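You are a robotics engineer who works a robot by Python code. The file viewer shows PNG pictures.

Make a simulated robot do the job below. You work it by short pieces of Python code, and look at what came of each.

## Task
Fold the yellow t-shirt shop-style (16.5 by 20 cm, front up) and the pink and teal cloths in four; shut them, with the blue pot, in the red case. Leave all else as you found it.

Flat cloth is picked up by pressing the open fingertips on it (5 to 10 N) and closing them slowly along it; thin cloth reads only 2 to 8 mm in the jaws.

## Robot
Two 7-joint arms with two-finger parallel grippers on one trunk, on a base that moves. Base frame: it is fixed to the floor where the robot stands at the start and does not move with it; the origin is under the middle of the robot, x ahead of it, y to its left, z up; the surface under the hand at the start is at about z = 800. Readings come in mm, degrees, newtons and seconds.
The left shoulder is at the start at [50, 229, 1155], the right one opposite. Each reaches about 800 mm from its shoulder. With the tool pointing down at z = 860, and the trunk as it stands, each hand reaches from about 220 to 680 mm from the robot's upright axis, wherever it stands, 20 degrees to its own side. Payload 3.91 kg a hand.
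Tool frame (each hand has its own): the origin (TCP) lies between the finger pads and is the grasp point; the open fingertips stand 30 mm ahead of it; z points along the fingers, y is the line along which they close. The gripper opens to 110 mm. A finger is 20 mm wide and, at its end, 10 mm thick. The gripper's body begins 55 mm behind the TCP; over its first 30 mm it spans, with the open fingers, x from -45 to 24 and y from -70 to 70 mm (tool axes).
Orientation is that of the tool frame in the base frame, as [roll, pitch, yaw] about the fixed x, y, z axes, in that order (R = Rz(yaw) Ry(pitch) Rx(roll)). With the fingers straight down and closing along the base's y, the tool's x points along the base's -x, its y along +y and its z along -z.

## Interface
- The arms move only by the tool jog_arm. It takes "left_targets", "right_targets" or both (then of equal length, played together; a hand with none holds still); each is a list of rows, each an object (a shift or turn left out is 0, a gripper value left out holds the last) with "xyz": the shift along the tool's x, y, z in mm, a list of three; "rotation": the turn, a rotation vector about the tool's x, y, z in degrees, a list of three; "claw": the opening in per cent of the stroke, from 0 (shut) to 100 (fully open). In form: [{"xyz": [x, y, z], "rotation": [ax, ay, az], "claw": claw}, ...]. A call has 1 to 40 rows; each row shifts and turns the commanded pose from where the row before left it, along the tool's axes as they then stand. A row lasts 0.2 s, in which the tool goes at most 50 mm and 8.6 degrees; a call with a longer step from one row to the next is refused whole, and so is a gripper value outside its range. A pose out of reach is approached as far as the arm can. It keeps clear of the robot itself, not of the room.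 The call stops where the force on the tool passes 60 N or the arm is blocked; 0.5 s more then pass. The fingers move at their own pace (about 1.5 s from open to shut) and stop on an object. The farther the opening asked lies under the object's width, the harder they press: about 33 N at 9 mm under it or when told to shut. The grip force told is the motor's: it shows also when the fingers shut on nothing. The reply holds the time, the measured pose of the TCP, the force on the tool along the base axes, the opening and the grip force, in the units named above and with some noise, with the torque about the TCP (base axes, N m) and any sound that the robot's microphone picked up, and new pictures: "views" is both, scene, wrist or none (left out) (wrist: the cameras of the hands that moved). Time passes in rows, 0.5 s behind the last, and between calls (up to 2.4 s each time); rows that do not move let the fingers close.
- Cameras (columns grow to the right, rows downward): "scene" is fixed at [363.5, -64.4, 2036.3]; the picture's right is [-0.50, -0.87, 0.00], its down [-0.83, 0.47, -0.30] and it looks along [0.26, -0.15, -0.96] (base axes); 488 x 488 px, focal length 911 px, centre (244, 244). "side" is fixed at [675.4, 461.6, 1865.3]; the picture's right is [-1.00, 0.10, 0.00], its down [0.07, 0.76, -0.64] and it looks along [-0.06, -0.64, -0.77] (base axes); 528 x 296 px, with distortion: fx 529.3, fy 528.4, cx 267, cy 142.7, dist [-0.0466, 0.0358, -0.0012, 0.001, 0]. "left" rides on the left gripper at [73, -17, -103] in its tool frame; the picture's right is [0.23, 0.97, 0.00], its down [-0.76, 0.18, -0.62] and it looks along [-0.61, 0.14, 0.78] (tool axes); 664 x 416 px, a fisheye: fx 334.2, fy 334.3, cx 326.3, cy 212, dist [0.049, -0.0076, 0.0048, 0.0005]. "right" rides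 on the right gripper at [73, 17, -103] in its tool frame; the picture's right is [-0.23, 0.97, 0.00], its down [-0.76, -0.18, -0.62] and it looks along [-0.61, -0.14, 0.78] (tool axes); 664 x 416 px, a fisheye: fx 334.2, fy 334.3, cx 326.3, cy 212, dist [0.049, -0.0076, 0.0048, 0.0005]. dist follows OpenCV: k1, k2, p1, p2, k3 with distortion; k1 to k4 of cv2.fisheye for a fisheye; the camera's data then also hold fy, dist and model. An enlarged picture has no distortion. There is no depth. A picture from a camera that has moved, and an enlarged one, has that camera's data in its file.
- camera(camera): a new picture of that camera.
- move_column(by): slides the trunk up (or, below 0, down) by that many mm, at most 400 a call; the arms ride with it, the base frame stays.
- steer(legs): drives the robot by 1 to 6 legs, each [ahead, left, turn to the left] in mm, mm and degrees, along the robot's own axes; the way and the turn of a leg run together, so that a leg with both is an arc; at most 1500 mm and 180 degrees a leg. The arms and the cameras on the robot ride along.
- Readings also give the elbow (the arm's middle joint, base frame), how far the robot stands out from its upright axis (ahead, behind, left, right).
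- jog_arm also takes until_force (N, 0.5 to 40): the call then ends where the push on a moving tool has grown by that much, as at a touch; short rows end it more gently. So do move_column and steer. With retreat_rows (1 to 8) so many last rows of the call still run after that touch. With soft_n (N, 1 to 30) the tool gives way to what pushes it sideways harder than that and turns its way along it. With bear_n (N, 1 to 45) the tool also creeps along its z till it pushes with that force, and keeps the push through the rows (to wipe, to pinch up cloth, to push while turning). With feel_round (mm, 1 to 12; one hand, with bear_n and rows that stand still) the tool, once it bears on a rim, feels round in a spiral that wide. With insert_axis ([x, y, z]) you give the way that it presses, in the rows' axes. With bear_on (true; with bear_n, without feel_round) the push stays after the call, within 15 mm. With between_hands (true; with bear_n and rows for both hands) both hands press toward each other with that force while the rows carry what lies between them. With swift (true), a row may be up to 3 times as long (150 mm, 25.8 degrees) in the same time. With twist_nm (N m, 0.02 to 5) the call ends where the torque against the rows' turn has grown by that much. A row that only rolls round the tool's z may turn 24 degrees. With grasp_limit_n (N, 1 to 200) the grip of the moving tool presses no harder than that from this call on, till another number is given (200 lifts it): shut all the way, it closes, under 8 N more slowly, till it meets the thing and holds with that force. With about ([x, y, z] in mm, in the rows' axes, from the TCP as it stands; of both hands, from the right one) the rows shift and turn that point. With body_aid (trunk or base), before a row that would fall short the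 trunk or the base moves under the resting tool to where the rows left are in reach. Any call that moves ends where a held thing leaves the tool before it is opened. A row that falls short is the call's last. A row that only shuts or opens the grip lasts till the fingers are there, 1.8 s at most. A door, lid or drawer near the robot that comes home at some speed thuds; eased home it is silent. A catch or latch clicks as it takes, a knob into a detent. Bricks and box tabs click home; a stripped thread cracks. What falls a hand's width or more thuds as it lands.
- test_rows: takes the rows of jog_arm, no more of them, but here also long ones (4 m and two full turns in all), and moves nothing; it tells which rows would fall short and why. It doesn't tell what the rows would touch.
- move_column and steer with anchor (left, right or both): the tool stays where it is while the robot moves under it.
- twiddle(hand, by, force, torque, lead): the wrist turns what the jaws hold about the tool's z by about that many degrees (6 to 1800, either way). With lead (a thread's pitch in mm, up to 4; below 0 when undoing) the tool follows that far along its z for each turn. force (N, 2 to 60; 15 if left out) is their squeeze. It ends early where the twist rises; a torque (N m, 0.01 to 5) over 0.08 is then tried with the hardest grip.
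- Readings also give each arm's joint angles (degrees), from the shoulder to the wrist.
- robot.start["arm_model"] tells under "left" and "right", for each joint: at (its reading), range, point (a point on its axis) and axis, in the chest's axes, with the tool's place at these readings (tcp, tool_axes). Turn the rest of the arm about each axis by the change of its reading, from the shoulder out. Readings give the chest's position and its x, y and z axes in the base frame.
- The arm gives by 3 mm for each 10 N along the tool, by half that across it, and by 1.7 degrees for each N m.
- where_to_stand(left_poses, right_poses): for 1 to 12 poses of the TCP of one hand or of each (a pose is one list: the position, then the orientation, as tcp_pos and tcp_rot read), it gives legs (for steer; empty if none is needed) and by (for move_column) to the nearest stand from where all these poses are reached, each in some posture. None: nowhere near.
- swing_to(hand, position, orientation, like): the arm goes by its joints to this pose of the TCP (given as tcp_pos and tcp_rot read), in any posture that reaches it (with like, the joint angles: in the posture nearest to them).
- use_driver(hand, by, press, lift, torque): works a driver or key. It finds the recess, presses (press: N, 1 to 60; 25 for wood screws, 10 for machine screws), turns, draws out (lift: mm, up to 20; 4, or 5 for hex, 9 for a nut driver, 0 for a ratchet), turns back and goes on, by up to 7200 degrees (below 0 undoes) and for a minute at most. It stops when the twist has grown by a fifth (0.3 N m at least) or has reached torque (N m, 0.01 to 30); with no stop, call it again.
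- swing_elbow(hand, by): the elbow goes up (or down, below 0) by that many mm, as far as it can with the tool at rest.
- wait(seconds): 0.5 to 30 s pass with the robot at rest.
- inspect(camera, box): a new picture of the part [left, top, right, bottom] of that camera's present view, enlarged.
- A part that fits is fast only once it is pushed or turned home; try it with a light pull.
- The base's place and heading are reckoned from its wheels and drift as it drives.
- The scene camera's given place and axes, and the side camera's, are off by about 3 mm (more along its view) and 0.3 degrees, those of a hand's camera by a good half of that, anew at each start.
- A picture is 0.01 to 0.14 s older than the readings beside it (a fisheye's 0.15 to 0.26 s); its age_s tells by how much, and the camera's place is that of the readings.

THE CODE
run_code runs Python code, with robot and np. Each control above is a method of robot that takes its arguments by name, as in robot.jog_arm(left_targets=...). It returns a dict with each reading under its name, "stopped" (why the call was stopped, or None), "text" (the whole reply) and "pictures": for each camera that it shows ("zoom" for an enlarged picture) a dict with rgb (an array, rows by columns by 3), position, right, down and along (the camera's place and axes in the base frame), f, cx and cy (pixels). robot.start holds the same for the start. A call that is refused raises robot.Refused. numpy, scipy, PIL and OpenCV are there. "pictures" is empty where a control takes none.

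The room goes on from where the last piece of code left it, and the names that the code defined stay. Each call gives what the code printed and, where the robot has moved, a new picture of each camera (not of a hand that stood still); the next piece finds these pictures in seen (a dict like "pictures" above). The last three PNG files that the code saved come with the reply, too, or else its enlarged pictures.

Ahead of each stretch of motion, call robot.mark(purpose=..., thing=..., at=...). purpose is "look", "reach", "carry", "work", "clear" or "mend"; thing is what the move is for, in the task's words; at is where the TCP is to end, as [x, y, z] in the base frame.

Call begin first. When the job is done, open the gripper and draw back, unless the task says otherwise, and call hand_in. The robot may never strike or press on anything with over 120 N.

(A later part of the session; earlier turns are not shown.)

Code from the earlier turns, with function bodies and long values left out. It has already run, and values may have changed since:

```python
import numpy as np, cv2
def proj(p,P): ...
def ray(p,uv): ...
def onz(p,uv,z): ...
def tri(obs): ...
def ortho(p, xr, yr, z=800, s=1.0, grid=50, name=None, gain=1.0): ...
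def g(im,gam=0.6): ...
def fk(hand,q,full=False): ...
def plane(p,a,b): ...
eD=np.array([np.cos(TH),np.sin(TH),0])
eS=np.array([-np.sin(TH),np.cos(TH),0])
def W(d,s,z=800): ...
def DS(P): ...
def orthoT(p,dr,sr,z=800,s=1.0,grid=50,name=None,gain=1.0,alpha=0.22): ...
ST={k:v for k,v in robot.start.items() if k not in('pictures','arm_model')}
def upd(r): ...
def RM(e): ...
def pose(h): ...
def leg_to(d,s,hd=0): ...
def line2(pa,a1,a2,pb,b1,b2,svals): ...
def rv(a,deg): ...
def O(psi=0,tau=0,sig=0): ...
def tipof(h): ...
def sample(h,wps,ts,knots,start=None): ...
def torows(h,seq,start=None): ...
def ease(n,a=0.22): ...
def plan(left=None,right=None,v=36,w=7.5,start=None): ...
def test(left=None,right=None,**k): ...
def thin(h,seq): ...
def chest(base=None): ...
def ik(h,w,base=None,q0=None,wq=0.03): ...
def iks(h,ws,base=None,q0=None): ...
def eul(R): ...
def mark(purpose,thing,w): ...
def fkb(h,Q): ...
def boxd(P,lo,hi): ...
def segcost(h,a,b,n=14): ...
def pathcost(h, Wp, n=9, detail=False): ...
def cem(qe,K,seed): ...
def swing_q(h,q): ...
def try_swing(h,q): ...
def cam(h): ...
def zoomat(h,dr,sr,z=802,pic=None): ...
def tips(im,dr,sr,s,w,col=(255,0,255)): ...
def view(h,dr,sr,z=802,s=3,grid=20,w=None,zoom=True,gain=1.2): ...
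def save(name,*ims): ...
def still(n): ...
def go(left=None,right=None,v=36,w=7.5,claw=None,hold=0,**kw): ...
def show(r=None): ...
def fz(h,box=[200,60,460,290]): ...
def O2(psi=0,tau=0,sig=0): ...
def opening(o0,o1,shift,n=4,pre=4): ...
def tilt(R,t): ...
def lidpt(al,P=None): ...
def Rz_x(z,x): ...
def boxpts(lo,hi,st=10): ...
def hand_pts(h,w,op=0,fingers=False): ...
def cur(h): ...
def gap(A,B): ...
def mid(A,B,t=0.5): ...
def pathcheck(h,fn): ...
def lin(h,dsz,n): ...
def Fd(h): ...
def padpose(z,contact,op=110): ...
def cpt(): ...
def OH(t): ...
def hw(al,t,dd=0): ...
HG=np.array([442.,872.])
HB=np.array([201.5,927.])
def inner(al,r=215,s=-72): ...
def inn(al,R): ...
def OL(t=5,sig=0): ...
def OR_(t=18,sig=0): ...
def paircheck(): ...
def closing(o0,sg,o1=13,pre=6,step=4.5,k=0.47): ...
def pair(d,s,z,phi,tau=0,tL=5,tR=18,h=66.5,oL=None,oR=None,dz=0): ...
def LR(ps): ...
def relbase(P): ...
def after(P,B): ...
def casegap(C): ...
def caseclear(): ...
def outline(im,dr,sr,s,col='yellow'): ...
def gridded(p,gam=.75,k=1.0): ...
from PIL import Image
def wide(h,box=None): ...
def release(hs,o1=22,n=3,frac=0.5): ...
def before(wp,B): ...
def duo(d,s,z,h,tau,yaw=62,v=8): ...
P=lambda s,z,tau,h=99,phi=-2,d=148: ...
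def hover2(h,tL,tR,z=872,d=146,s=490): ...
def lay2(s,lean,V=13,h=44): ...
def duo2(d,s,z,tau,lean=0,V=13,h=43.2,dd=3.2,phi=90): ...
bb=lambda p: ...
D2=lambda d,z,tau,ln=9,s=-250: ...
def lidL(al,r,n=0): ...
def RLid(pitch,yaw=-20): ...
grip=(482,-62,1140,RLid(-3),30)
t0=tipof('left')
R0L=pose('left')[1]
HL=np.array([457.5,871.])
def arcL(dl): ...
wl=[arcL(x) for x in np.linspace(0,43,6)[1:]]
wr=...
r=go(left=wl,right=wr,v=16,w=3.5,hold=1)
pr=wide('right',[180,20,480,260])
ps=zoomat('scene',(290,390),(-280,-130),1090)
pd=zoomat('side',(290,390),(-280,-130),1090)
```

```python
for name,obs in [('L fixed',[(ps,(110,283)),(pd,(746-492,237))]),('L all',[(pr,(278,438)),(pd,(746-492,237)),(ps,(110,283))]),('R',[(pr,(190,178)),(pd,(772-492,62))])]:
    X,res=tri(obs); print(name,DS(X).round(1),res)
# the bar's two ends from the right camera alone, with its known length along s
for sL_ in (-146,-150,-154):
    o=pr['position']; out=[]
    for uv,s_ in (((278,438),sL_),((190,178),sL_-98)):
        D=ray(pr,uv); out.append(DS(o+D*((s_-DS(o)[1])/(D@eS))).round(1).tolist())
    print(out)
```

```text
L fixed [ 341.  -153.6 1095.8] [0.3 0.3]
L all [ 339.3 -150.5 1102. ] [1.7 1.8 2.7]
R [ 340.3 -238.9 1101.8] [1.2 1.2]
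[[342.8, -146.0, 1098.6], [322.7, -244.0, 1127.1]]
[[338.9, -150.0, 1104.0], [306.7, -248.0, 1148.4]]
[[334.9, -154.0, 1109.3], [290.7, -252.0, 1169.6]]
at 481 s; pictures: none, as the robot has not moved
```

```python
bar=np.array([343.,1098.]); tq=28; zz=np.array([np.sin(np.radians(tq)),-np.cos(np.radians(tq))]); yy=np.array([-zz[1],zz[0]])
p1=bar-22*zz+2*yy; p2=bar+13*zz+1.5*yy
ws=[(p1[0],-193,p1[1],OH(tq),27),(p2[0],-193,p2[1],OH(tq),27)]
r=test(right=ws); assert 'every row' in r['text']
mark('reach','red case',ws[-1])
r=go(right=ws[:1],v=16)
r=go(right=ws[1:],v=8,until_force=4,hold=1)
save('a.png',fz('right',[200,40,460,260]),g(zoomat('side',(300,390),(-260,-130),1090)['rgb'],.7))
```

```text
4 rows: every row is in reach
left tip [ 292.4  -63.1 1085.1] rot [51.7, -13.1, 67.4] F [-1.7, -2.3, 0.5] open 3.0 g 20.8 q [73, 17, -104, 83, -61, -80, 19] elb [  90.  290. 1061.]
right tip [ 334.5 -193.  1118.9] rot [-151.9, -0.1, -97.3] F [-0.5, 0.4, -0.5] open 26.4 g 0.1 q [106, 14, -90, 48, 89, -77, -69] elb [ -48. -278. 1240.]
t 482.6 base ds [-312.2   82.1] hd -14.3 chest z 1155.3
left tip [ 292.4  -63.1 1085.1] rot [51.7, -13.1, 67.4] F [-1.9, -2.5, 0.6] open 3.0 g 20.3 q [73, 17, -104, 83, -61, -80, 19] elb [  90.  290. 1061.]
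right tip [ 350.5 -193.4 1087. ] rot [-151.9, 0.0, -96.8] F [-0.6, 0.4, -0.7] open 26.4 g 0.1 q [102, 12, -90, 44, 88, -74, -71] elb [ -38. -268. 1222.]
t 484.8 base ds [-312.2   82.1] hd -14.3 chest z 1155.3
at 485 s; pictures: scene, right, side, a.png
```

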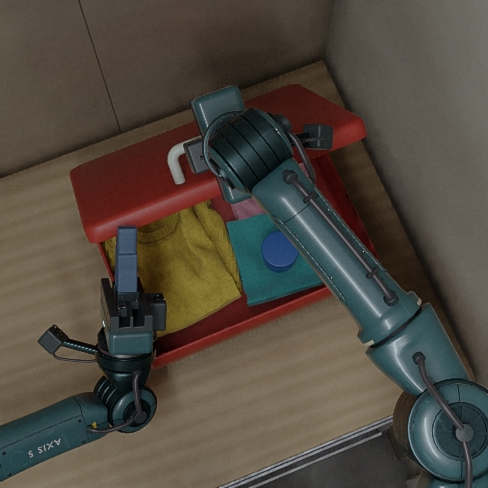

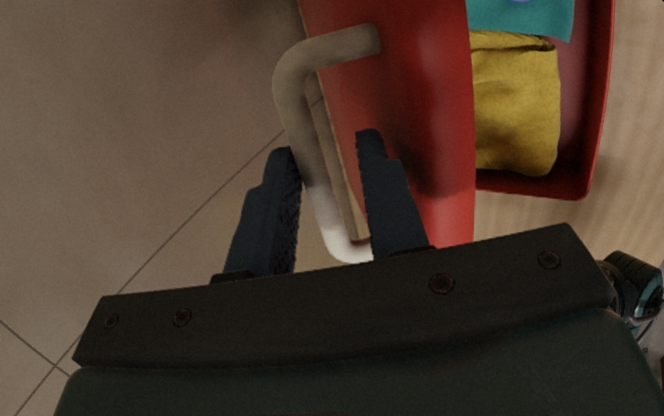

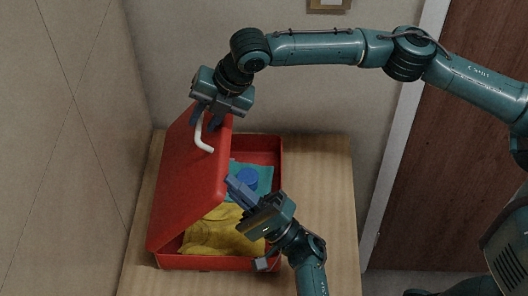

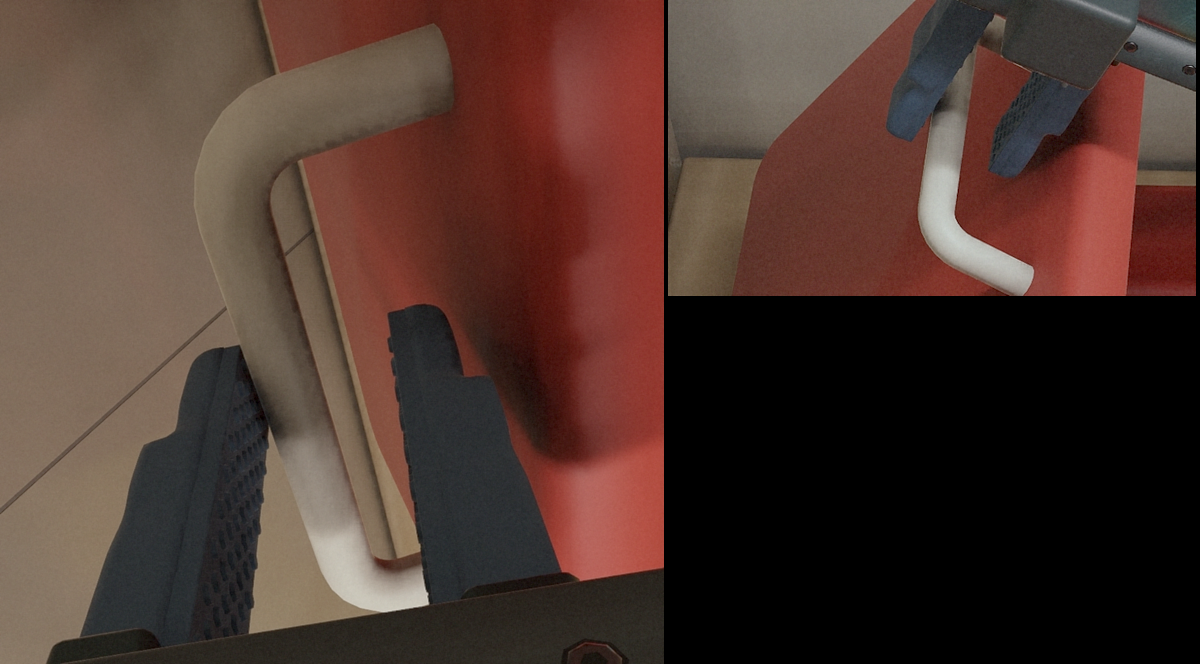

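```python
R=pose('right')[1]; sg=np.sign(R[:,1]@eD)
rows=[{'xyz':[0,float(sg*2.5),2.5],'claw':20},{'xyz':[0,float(sg*2.5),2.5],'claw':16},{'claw':0}]+still(2)
r=upd(robot.jog_arm(right_targets=rows,grasp_limit_n=20)); show(r)
assert 7<ST['right_opening']<14
save('a.png',fz('right',[200,40,460,260]))
r=upd(robot.jog_arm(left_targets=[{'claw':14}]+still(2),grasp_limit_n=200)); show(r)
t=tipof('left'); zl=pose('left')[1][:,2]; b=t-32*np.array([zl@eD,zl@eS,zl[2]])
Lend=(190,120,1030,RLid(0),40)
wl=[(*b,None),(235,30,1055,RLid(28),24),Lend]
r=test(left=wl); print(caseclear())
```

```text
left tip [ 292.5  -63.1 1085.1] rot [51.7, -13.1, 67.4] F [-1.9, -2.6, 0.7] open 3.0 g 20.5 q [73, 17, -104, 83, -61, -80, 19] elb [  90.  290. 1061.]
right tip [ 356.7 -192.9 1084.3] rot [-151.9, 0.0, -96.7] F [-0.1, 0.9, -0.8] open 11.6 g 18.2 q [102, 10, -89, 40, 88, -74, -73] elb [ -35. -259. 1220.]
t 486.4 base ds [-312.2   82.1] hd -14.3 chest z 1155.3
left tip [ 293.8  -61.5 1084.5] rot [51.7, -12.6, 67.4] F [0.3, -0.1, 0.0] open 14.9 g 0.0 q [73, 17, -104, 82, -61, -80, 19] elb [  90.  290. 1060.]
right tip [ 356.7 -192.9 1084.3] rot [-151.9, 0.0, -96.7] F [-1.2, 0.5, -0.6] open 11.6 g 18.6 q [102, 10, -89, 40, 88, -74, -73] elb [ -35. -259. 1220.]
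t 487.4 base ds [-312.2   82.1] hd -14.3 chest z 1155.3
9 rows: every row is in reach
[ 39. 208.  39. 323. 150.]
at 487 s; pictures: scene, right, left, side, a.png
```

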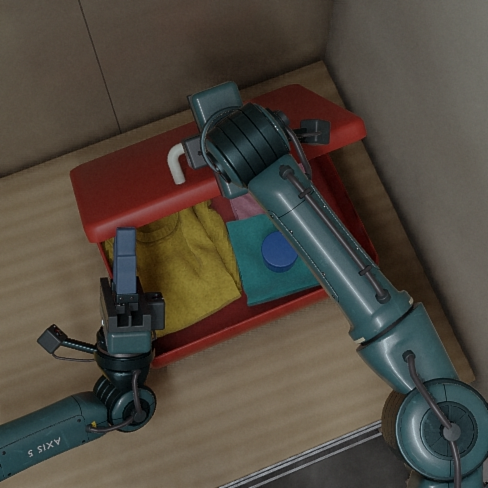

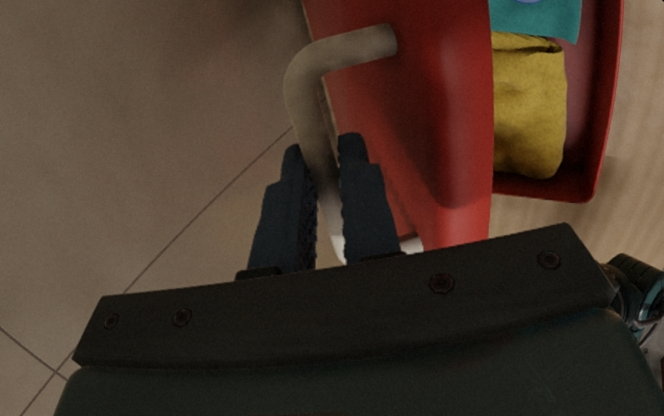

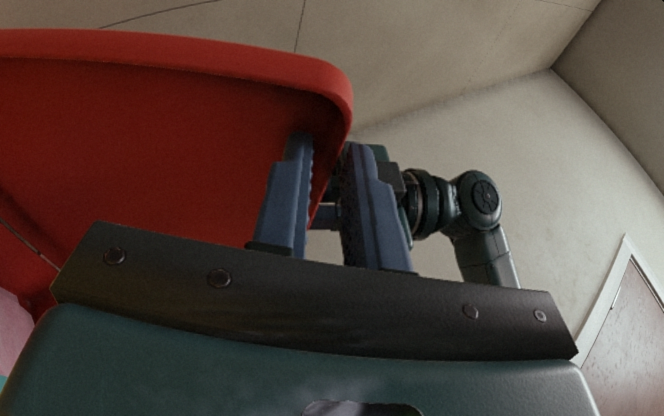

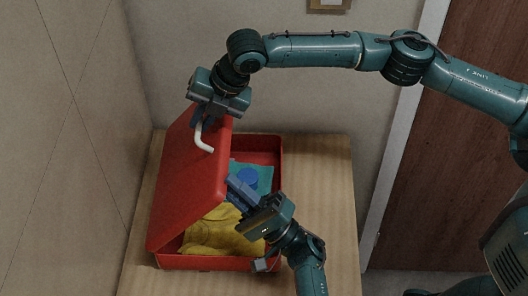

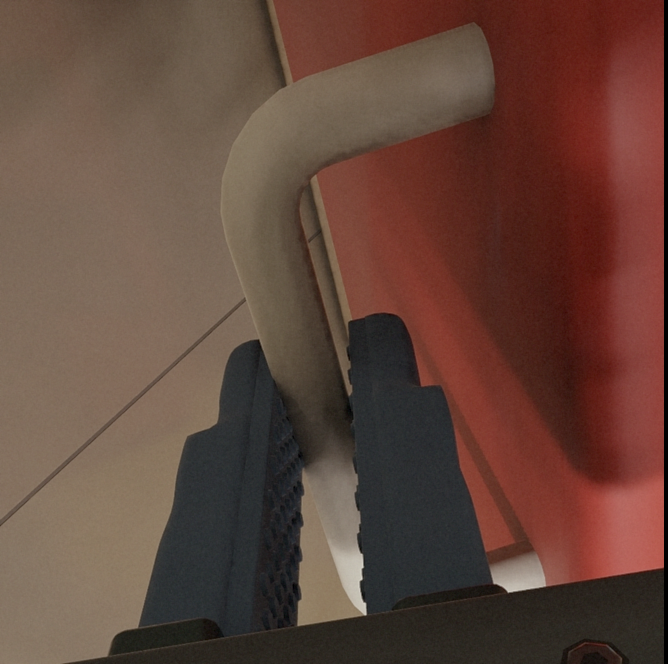

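```python
mark('clear','red case',Lend)
r=go(left=wl,v=28)
t=tipof('right'); HR=np.array([456.5,873.]); bar=np.array([t[0],t[2]])-14*zz
v=bar-HR; rad=np.linalg.norm(v); a0=np.degrees(np.arctan2(v[1],-v[0])); print(rad,a0-12.9)
def arcR(al,tau):
    a=np.radians(al+12.9); b=HR+rad*np.array([-np.cos(a),np.sin(a)]); z=np.array([np.sin(np.radians(tau)),-np.cos(np.radians(tau))]); p=b+14*z
    return (p[0],t[1],p[1],OH(tau))
wr=[arcR(al,tau) for al,tau in [(44,24),(35,19),(26,15),(17,11),(10,9),(4,8)]]
r=test(right=wr,v=16); assert 'every row' in r['text']
iks('right',wr[-3:],q0=np.array(ST['right_joint angles']))
mark('work','red case',arcR(0,8))
r=go(right=wr,v=16,hold=2)
save('a.png',fz('right',[200,40,460,260]),g(zoomat('side',(160,470),(-380,-20),880)['rgb'],.7))
```

```text
left tip [ 189.9  120.2 1030. ] rot [89.8, -0.2, 63.0] F [0.0, -0.2, 0.1] open 39.9 g 0.1 q [71, 56, -103, 140, -31, -82, 10] elb [  27.  487. 1089.]
right tip [ 356.7 -192.9 1084.3] rot [-151.9, 0.0, -96.6] F [-1.4, 0.4, -0.5] open 11.6 g 18.7 q [102, 10, -89, 40, 88, -74, -73] elb [ -35. -259. 1220.]
t 490.2 base ds [-312.2   82.1] hd -14.3 chest z 1154.4
247.6995130072569 51.66860469139038
17 rows: every row is in reach
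right [ 244. -193.  983.] err 0.0 [97, 24, -94, 69, 91, -82, -59] elb [ -65. -329. 1190.]
right [ 231. -193.  956.] err 0.0 [95, 26, -96, 72, 91, -81, -57] elb [ -69. -336. 1179.]
right [ 221. -193.  931.] err 0.0 [93, 26, -97, 74, 90, -79, -56] elb [ -71. -340. 1169.]
left tip [ 190.1  119.8 1029.8] rot [89.8, -0.2, 63.0] F [0.0, -0.1, 0.0] open 39.9 g 0.1 q [71, 56, -103, 140, -31, -82, 10] elb [  27.  486. 1089.]
right tip [ 220.3 -193.4  931.2] rot [-172.0, -0.5, -96.8] F [-1.1, -2.2, -0.3] open 11.6 g 18.9 q [93, 26, -96, 74, 89, -80, -56] elb [ -71. -339. 1168.]
t 494.1 base ds [-312.2   82.1] hd -14.3 chest z 1155.2
at 494 s; pictures: scene, right, left, side, a.png
```

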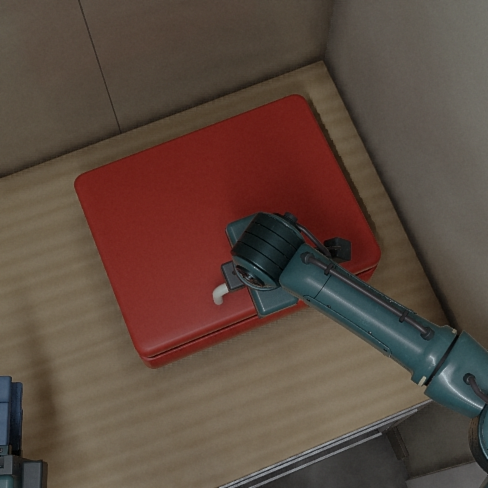

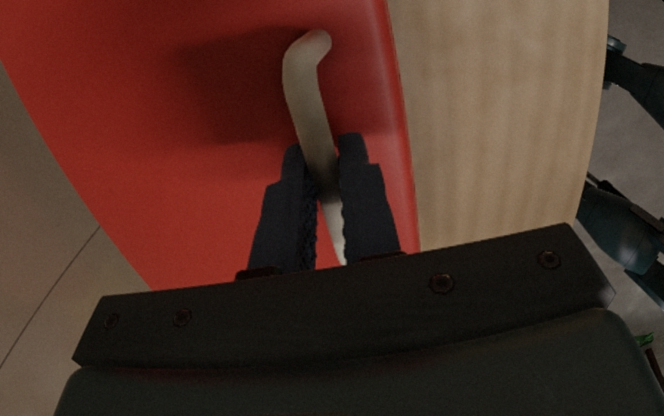

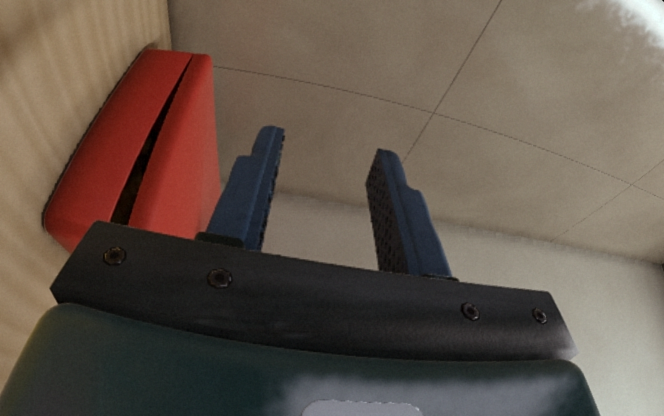

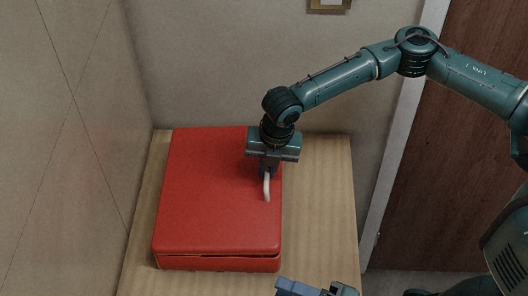

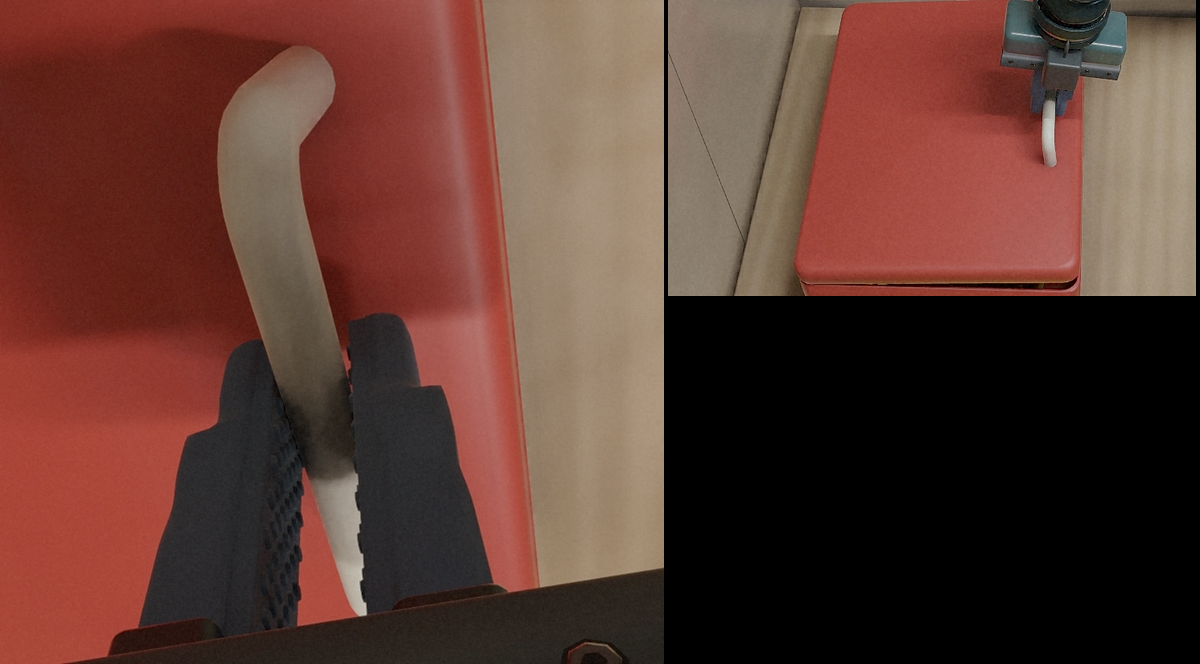

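```python
rows=lin('right',(-4.5,0,-18),6)+lin('right',(-1,0,-12),6)
rows[0]['claw']=0
r=upd(robot.jog_arm(right_targets=rows,until_force=22,grasp_limit_n=200)); show(r)
save('a.png',g(wide('left',[20,20,260,260])['rgb'],.7),g(zoomat('side',(160,470),(-120,0),860)['rgb'],.7))
```

```text
left tip [ 188.5  119.9 1030.7] rot [89.6, -0.2, 63.0] F [0.0, -0.3, 0.0] open 39.9 g 0.0 q [71, 56, -103, 140, -31, -82, 10] elb [  27.  486. 1089.]
right tip [ 215.8 -192.9  913.7] rot [-171.7, -0.2, -96.7] F [-4.0, -3.6, 19.5] open 11.6 g 33.6 q [91, 27, -96, 76, 88, -78, -56] elb [ -74. -343. 1158.]
t 496.8 base ds [-312.2   82.1] hd -14.3 chest z 1155.4
heard: click
at 497 s; pictures: scene, right, side, a.png
```

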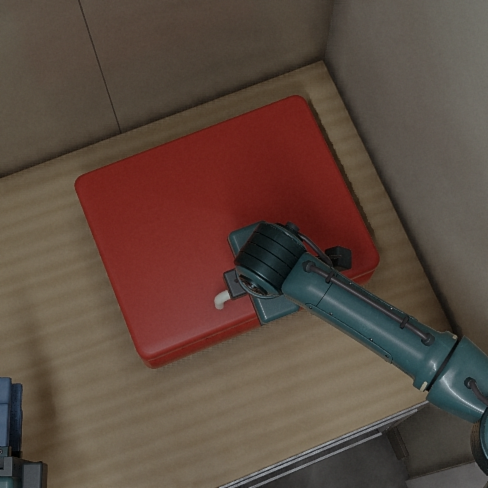

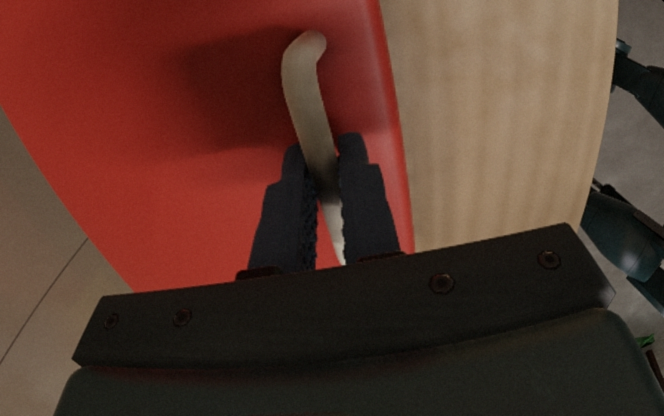

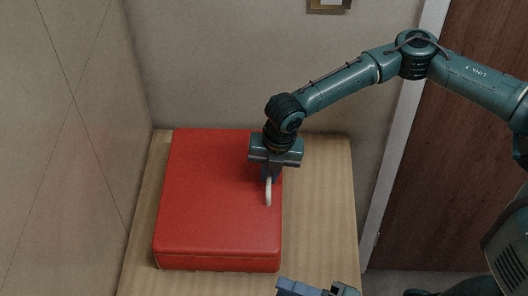

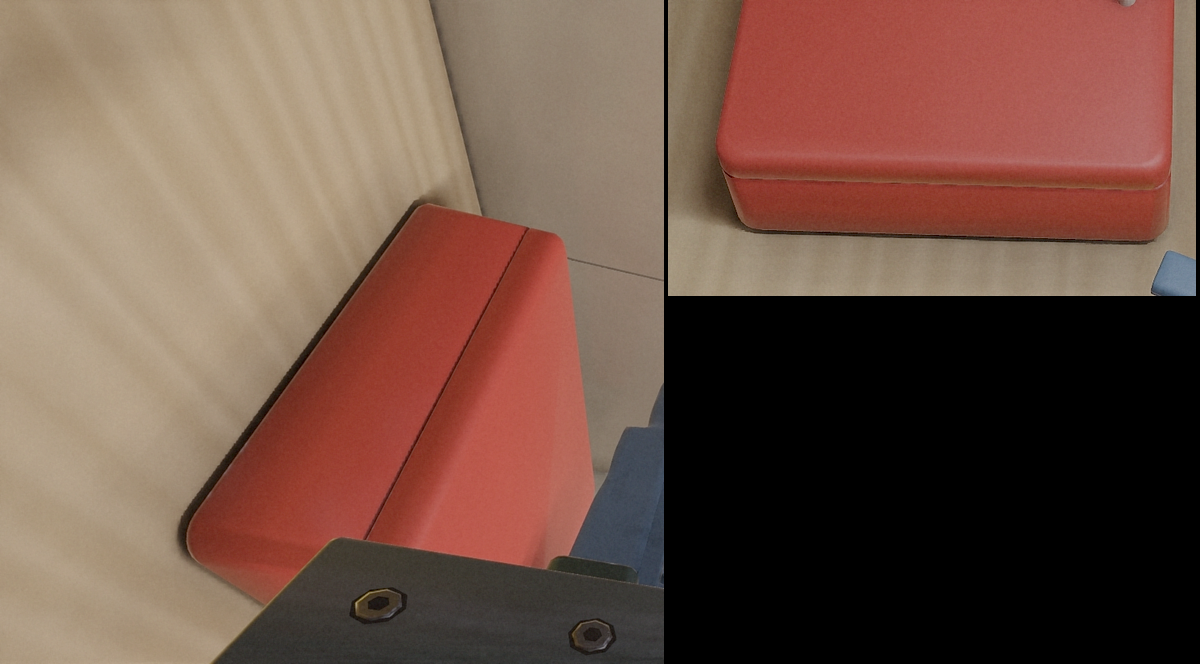

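```python
p0=robot.start['pictures']['scene']; p1=cam('scene')
a=orthoT(p0,(150,520),(-420,10),890,1.5,20,None,1.4); b=orthoT(p1,(150,520),(-420,10),890,1.5,20,None,1.4)
def redrect(p):
    im=orthoT(p,(150,520),(-420,10),890,2,0,None,1.0); hsv=cv2.cvtColor(im,cv2.COLOR_RGB2HSV).astype(int)
    m=(((hsv[...,0]<8)|(hsv[...,0]>172))&(hsv[...,1]>150)).astype(np.uint8); m=cv2.morphologyEx(m,cv2.MORPH_OPEN,np.ones((5,5)))
    rc=cv2.minAreaRect(cv2.findNonZero(m)); print('centre d,s',round(520-rc[0][1]/2,1),round(10-rc[0][0]/2,1),'size',np.round(np.array(rc[1])/2),'ang',round(rc[2],1))
redrect(p0); redrect(p1); save('a.png',a,b)
```

```text
centre d,s 334.5 -207.2 size [341. 287.] ang 2.8
centre d,s 306.2 -198.6 size [340. 283.] ang 0.4
at 497 s; pictures: a.png
```

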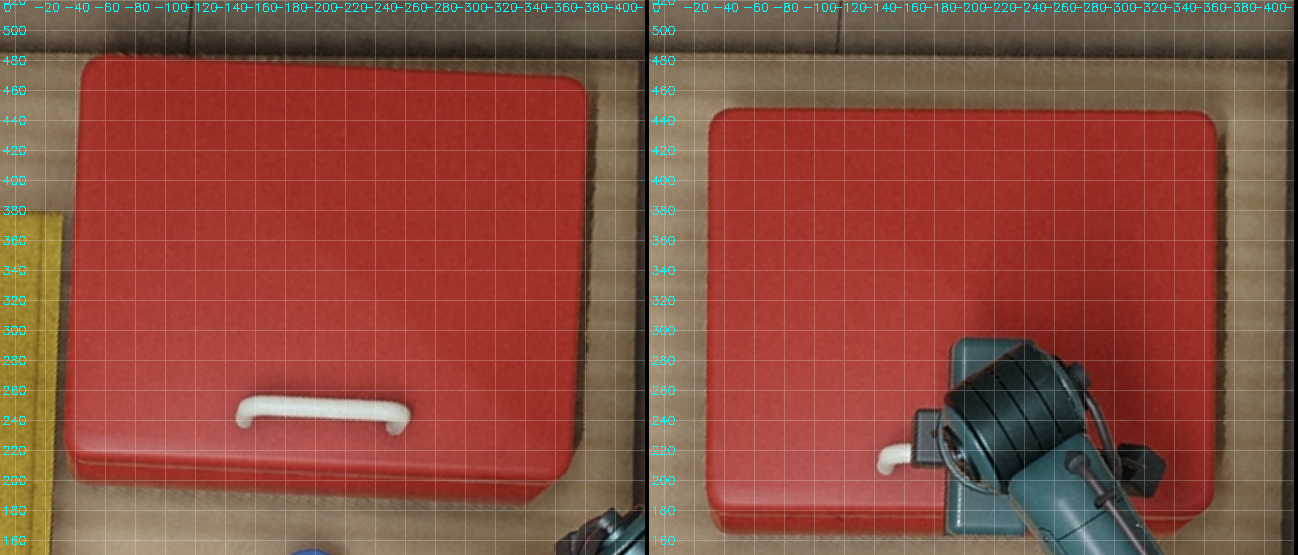

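```python
r=upd(robot.jog_arm(right_targets=lin('right',(0.6,0.5,7.5),3)+still(3))); show(r)
save('a.png',g(wide('left',[20,20,260,260])['rgb'],.7))
```

```text
left tip [ 189.3  119.5 1030.5] rot [89.7, -0.2, 63.0] F [-0.1, -0.3, 0.0] open 39.9 g 0.0 q [71, 56, -103, 140, -31, -82, 10] elb [  27.  486. 1089.]
right tip [ 215.8 -192.9  913.7] rot [-172.0, -0.2, -96.7] F [-4.2, -3.9, 7.0] open 11.6 g 32.9 q [92, 27, -98, 76, 89, -77, -56] elb [ -73. -343. 1162.]
t 498.1 base ds [-312.2   82.1] hd -14.3 chest z 1154.4
at 498 s; pictures: scene, side, a.png
```

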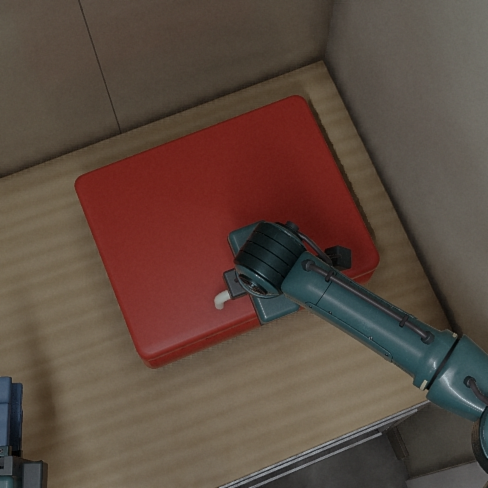

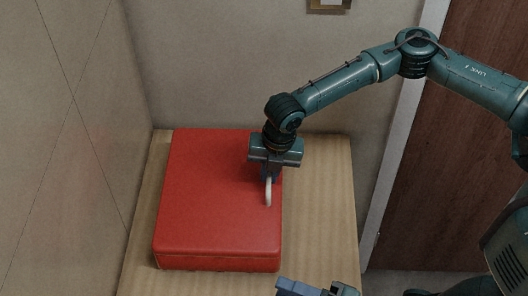

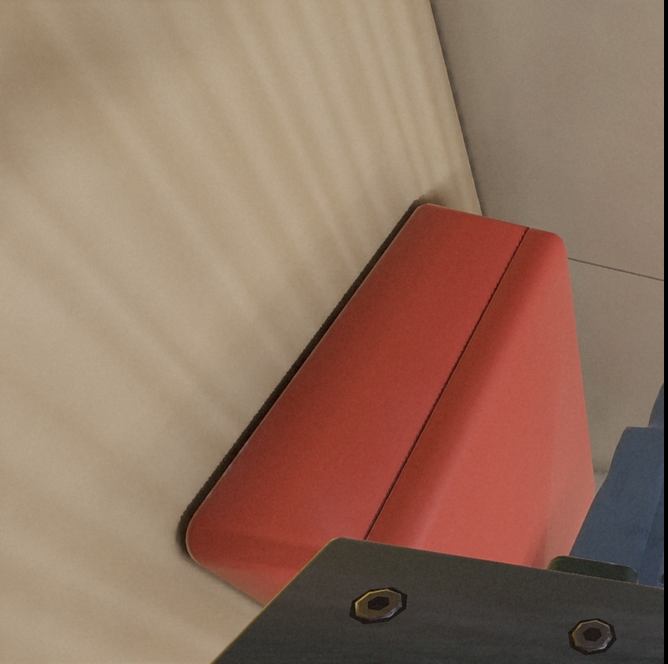

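```python
r=upd(robot.jog_arm(right_targets=lin('right',(0,-1,6.5),3)+still(3))); show(r)
a=g(wide('left',[20,20,260,260])['rgb'],.7)
mark('carry','red case',(242,-198,914,OH(8)))
r=upd(robot.jog_arm(right_targets=lin('right',(3,-1,-2),1)+lin('right',(23,-4,0),6)+still(2),until_force=15)); show(r)
save('a.png',a,g(wide('left',[20,20,260,260])['rgb'],.7)); redrect(cam('scene'))
```

```text
left tip [ 190.2  119.5 1029.9] rot [89.8, -0.2, 63.0] F [-0.1, -0.3, -0.1] open 39.9 g 0.2 q [71, 56, -103, 140, -31, -82, 10] elb [  27.  486. 1089.]
right tip [ 216.3 -192.2  913.9] rot [-172.4, -0.1, -96.8] F [-2.6, 1.6, -0.5] open 11.6 g 33.0 q [92, 27, -98, 75, 89, -78, -56] elb [ -72. -341. 1162.]
t 499.4 base ds [-312.2   82.1] hd -14.3 chest z 1154.6
left tip [ 189.8  119.6 1030. ] rot [89.7, -0.2, 63.0] F [-0.2, -0.3, 0.0] open 39.9 g 0.0 q [71, 56, -103, 140, -31, -82, 10] elb [  27.  486. 1089.]
right tip [ 241.3 -197.   913.7] rot [-172.5, 0.1, -96.9] F [-5.0, 1.9, -0.5] open 11.6 g 32.7 q [91, 23, -97, 66, 90, -78, -61] elb [ -59. -323. 1158.]
t 501.4 base ds [-312.2   82.1] hd -14.3 chest z 1154.6
centre d,s 330.8 -203.7 size [340. 286.] ang 0.9
at 501 s; pictures: scene, right, side, a.png
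```

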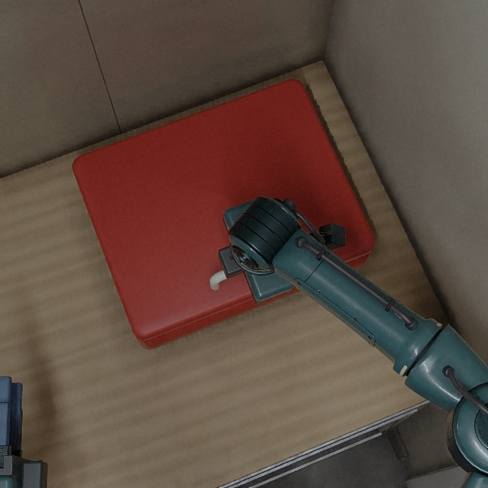

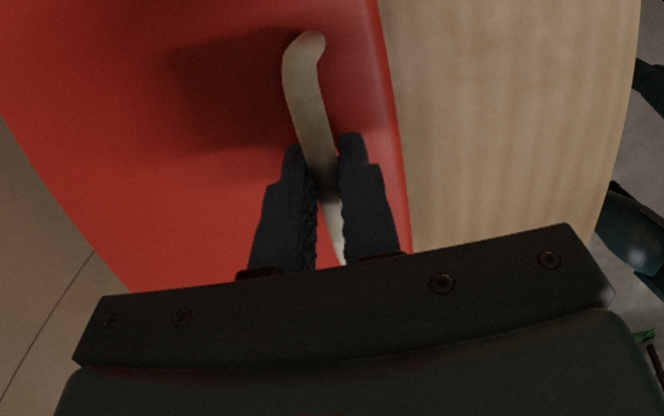

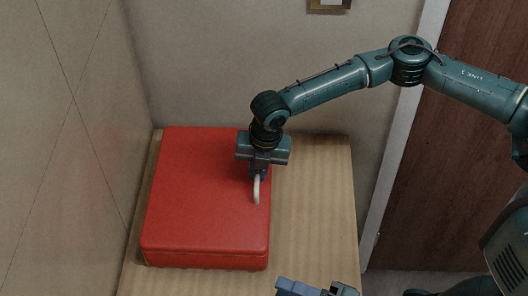

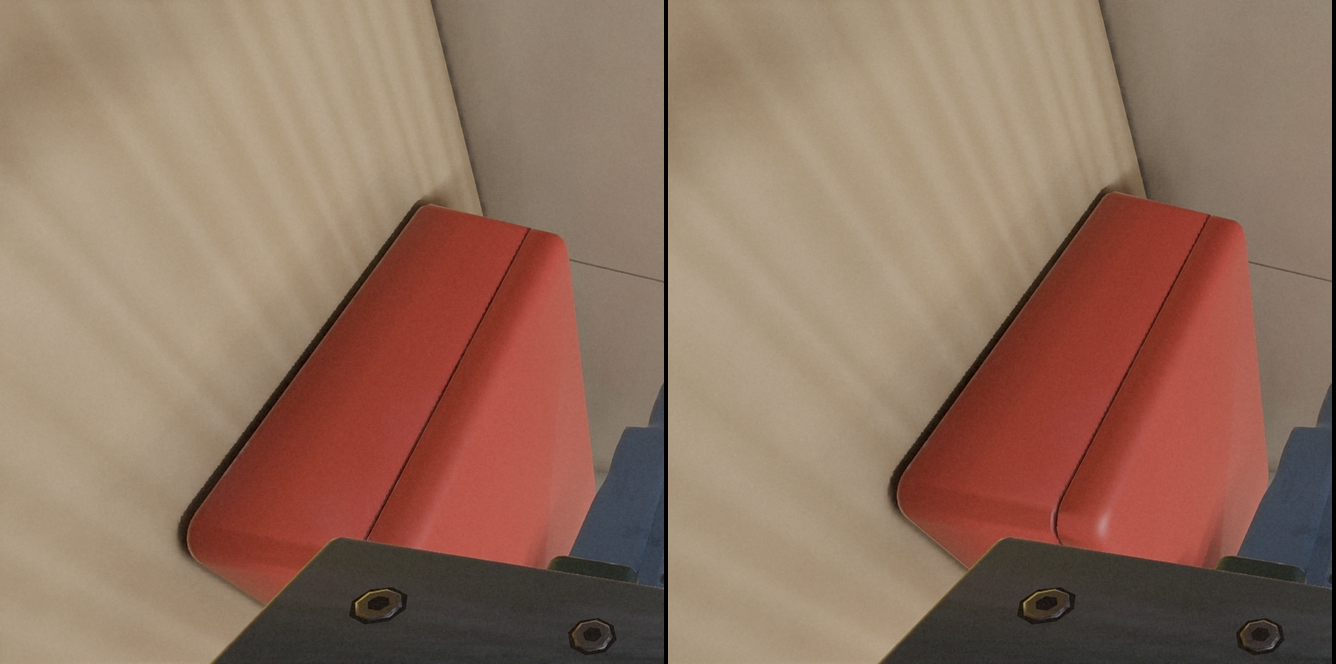

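```python
mark('work','red case',(241,-197,916,OH(8)))
r=upd(robot.jog_arm(right_targets=lin('right',(-1.5,0,5),4)+still(3))); show(r)
save('a.png',g(wide('left',[20,20,260,260])['rgb'],.7))
```

```text
left tip [ 190.7  119.4 1029.4] rot [89.8, -0.2, 63.0] F [-0.1, -0.2, 0.0] open 39.9 g 0.0 q [71, 56, -103, 140, -31, -82, 10] elb [  27.  486. 1089.]
right tip [ 242.  -197.8  915.8] rot [-172.4, 0.2, -96.8] F [0.9, 1.5, -1.5] open 11.6 g 32.8 q [91, 23, -96, 66, 90, -78, -61] elb [ -60. -324. 1159.]
t 502.9 base ds [-312.2   82.1] hd -14.3 chest z 1154.6
at 503 s; pictures: scene, side, a.png
```

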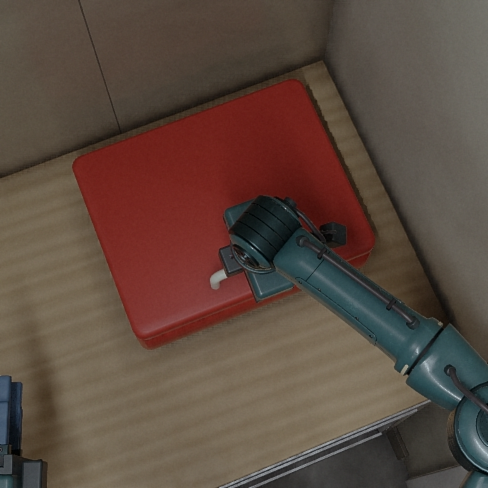

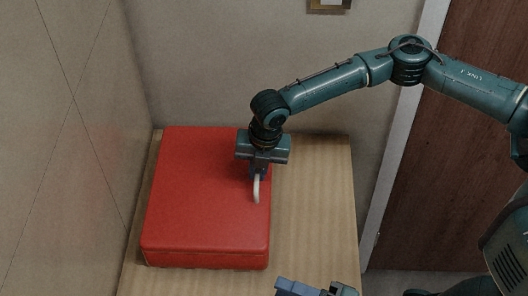

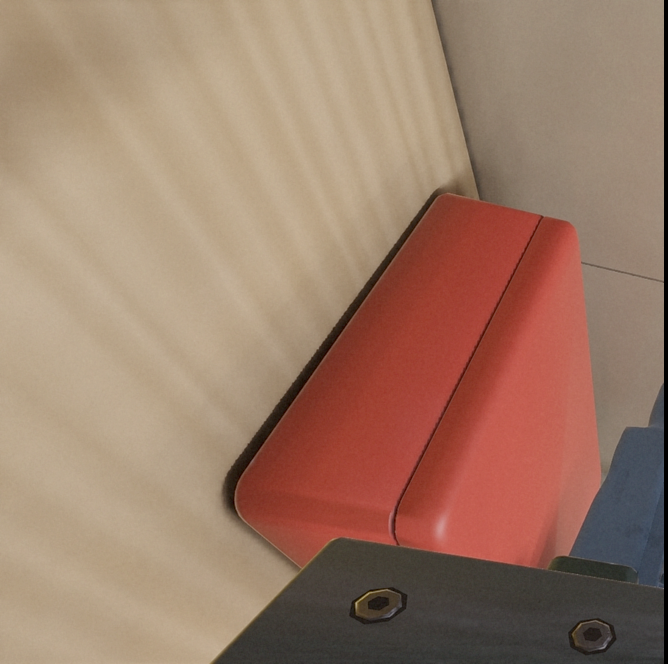

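```python
end=(185,-120,1040,O(70,5),70)
mark('clear','red case',end)
r=upd(robot.jog_arm(right_targets=lin('right',(0,0,-5),3)+[{'xyz':[0,0,0],'claw':20},{'xyz':[0,0,0],'claw':32}]+still(2)))
t=tipof('right')
ws=[(t[0]-6,t[1],t[2]+42,None),end]
r=test(right=ws); print(gap(hand_pts('right',end,70,True),hand_pts('left',cur('left'),40,True)))
assert 'every row' in r['text']
r=go(right=ws,v=28,hold=2)
redrect(cam('scene'))
save('a.png',g(wide('left',[20,20,260,260])['rgb'],.7),g(wide('right',[100,0,500,300])['rgb'],.7))
save('b.png',np.array(Image.fromarray(robot.start['pictures']['side']['rgb']).resize((792,444))),np.array(Image.fromarray(cam('side')['rgb']).resize((792,444))))
```

```text
6 rows: every row is in reach
194.67894875944248
left tip [ 190.1  119.5 1029.5] rot [89.8, -0.2, 63.0] F [0.0, -0.2, 0.1] open 39.9 g 0.1 q [71, 56, -103, 140, -31, -82, 10] elb [  27.  486. 1089.]
right tip [ 184.7 -119.1 1040.7] rot [-175.4, 1.3, -117.1] F [-0.5, 0.4, -0.3] open 70.0 g 0.0 q [104, 21, -92, 79, 99, -92, -26] elb [ -62. -311. 1228.]
t 506.9 base ds [-312.2   82.1] hd -14.3 chest z 1156.1
centre d,s 329.9 -204.0 size [340. 286.] ang 0.9
at 507 s; pictures: scene, right, side, a.png, b.png
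```

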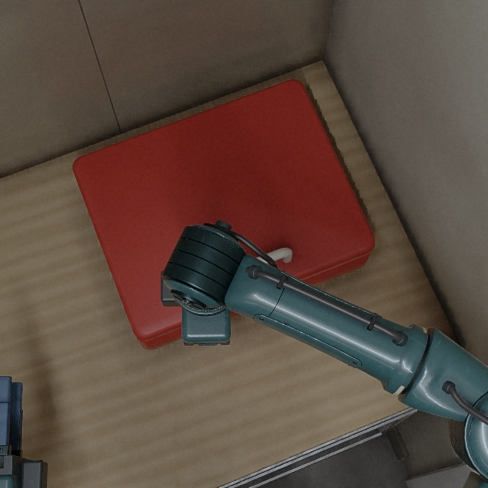

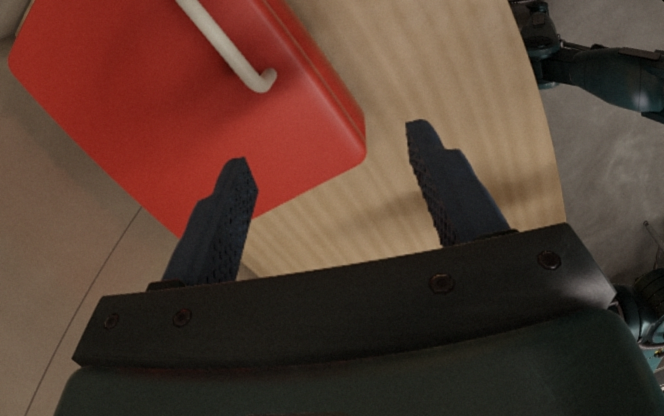

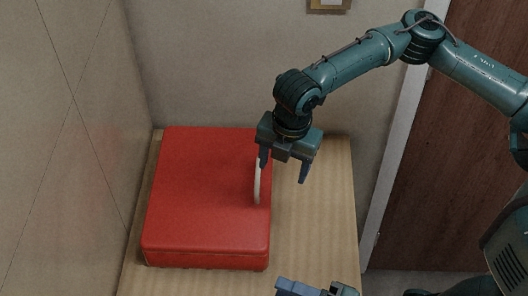

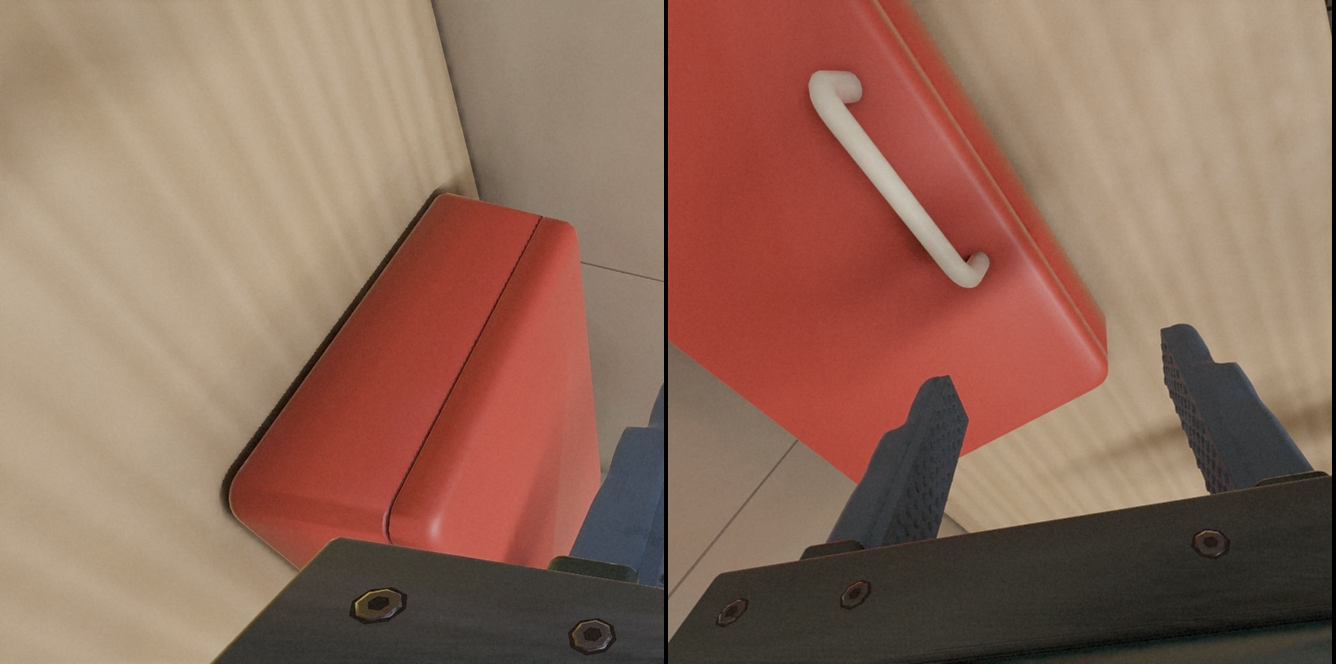

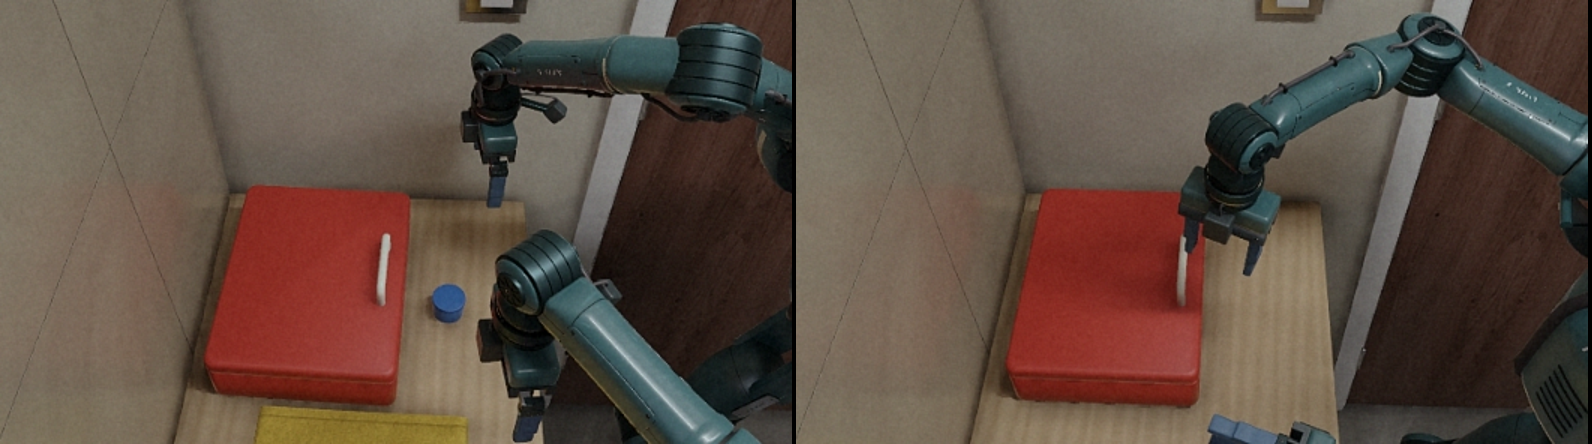

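Request:
hand_in()

```text
Handed in.
```

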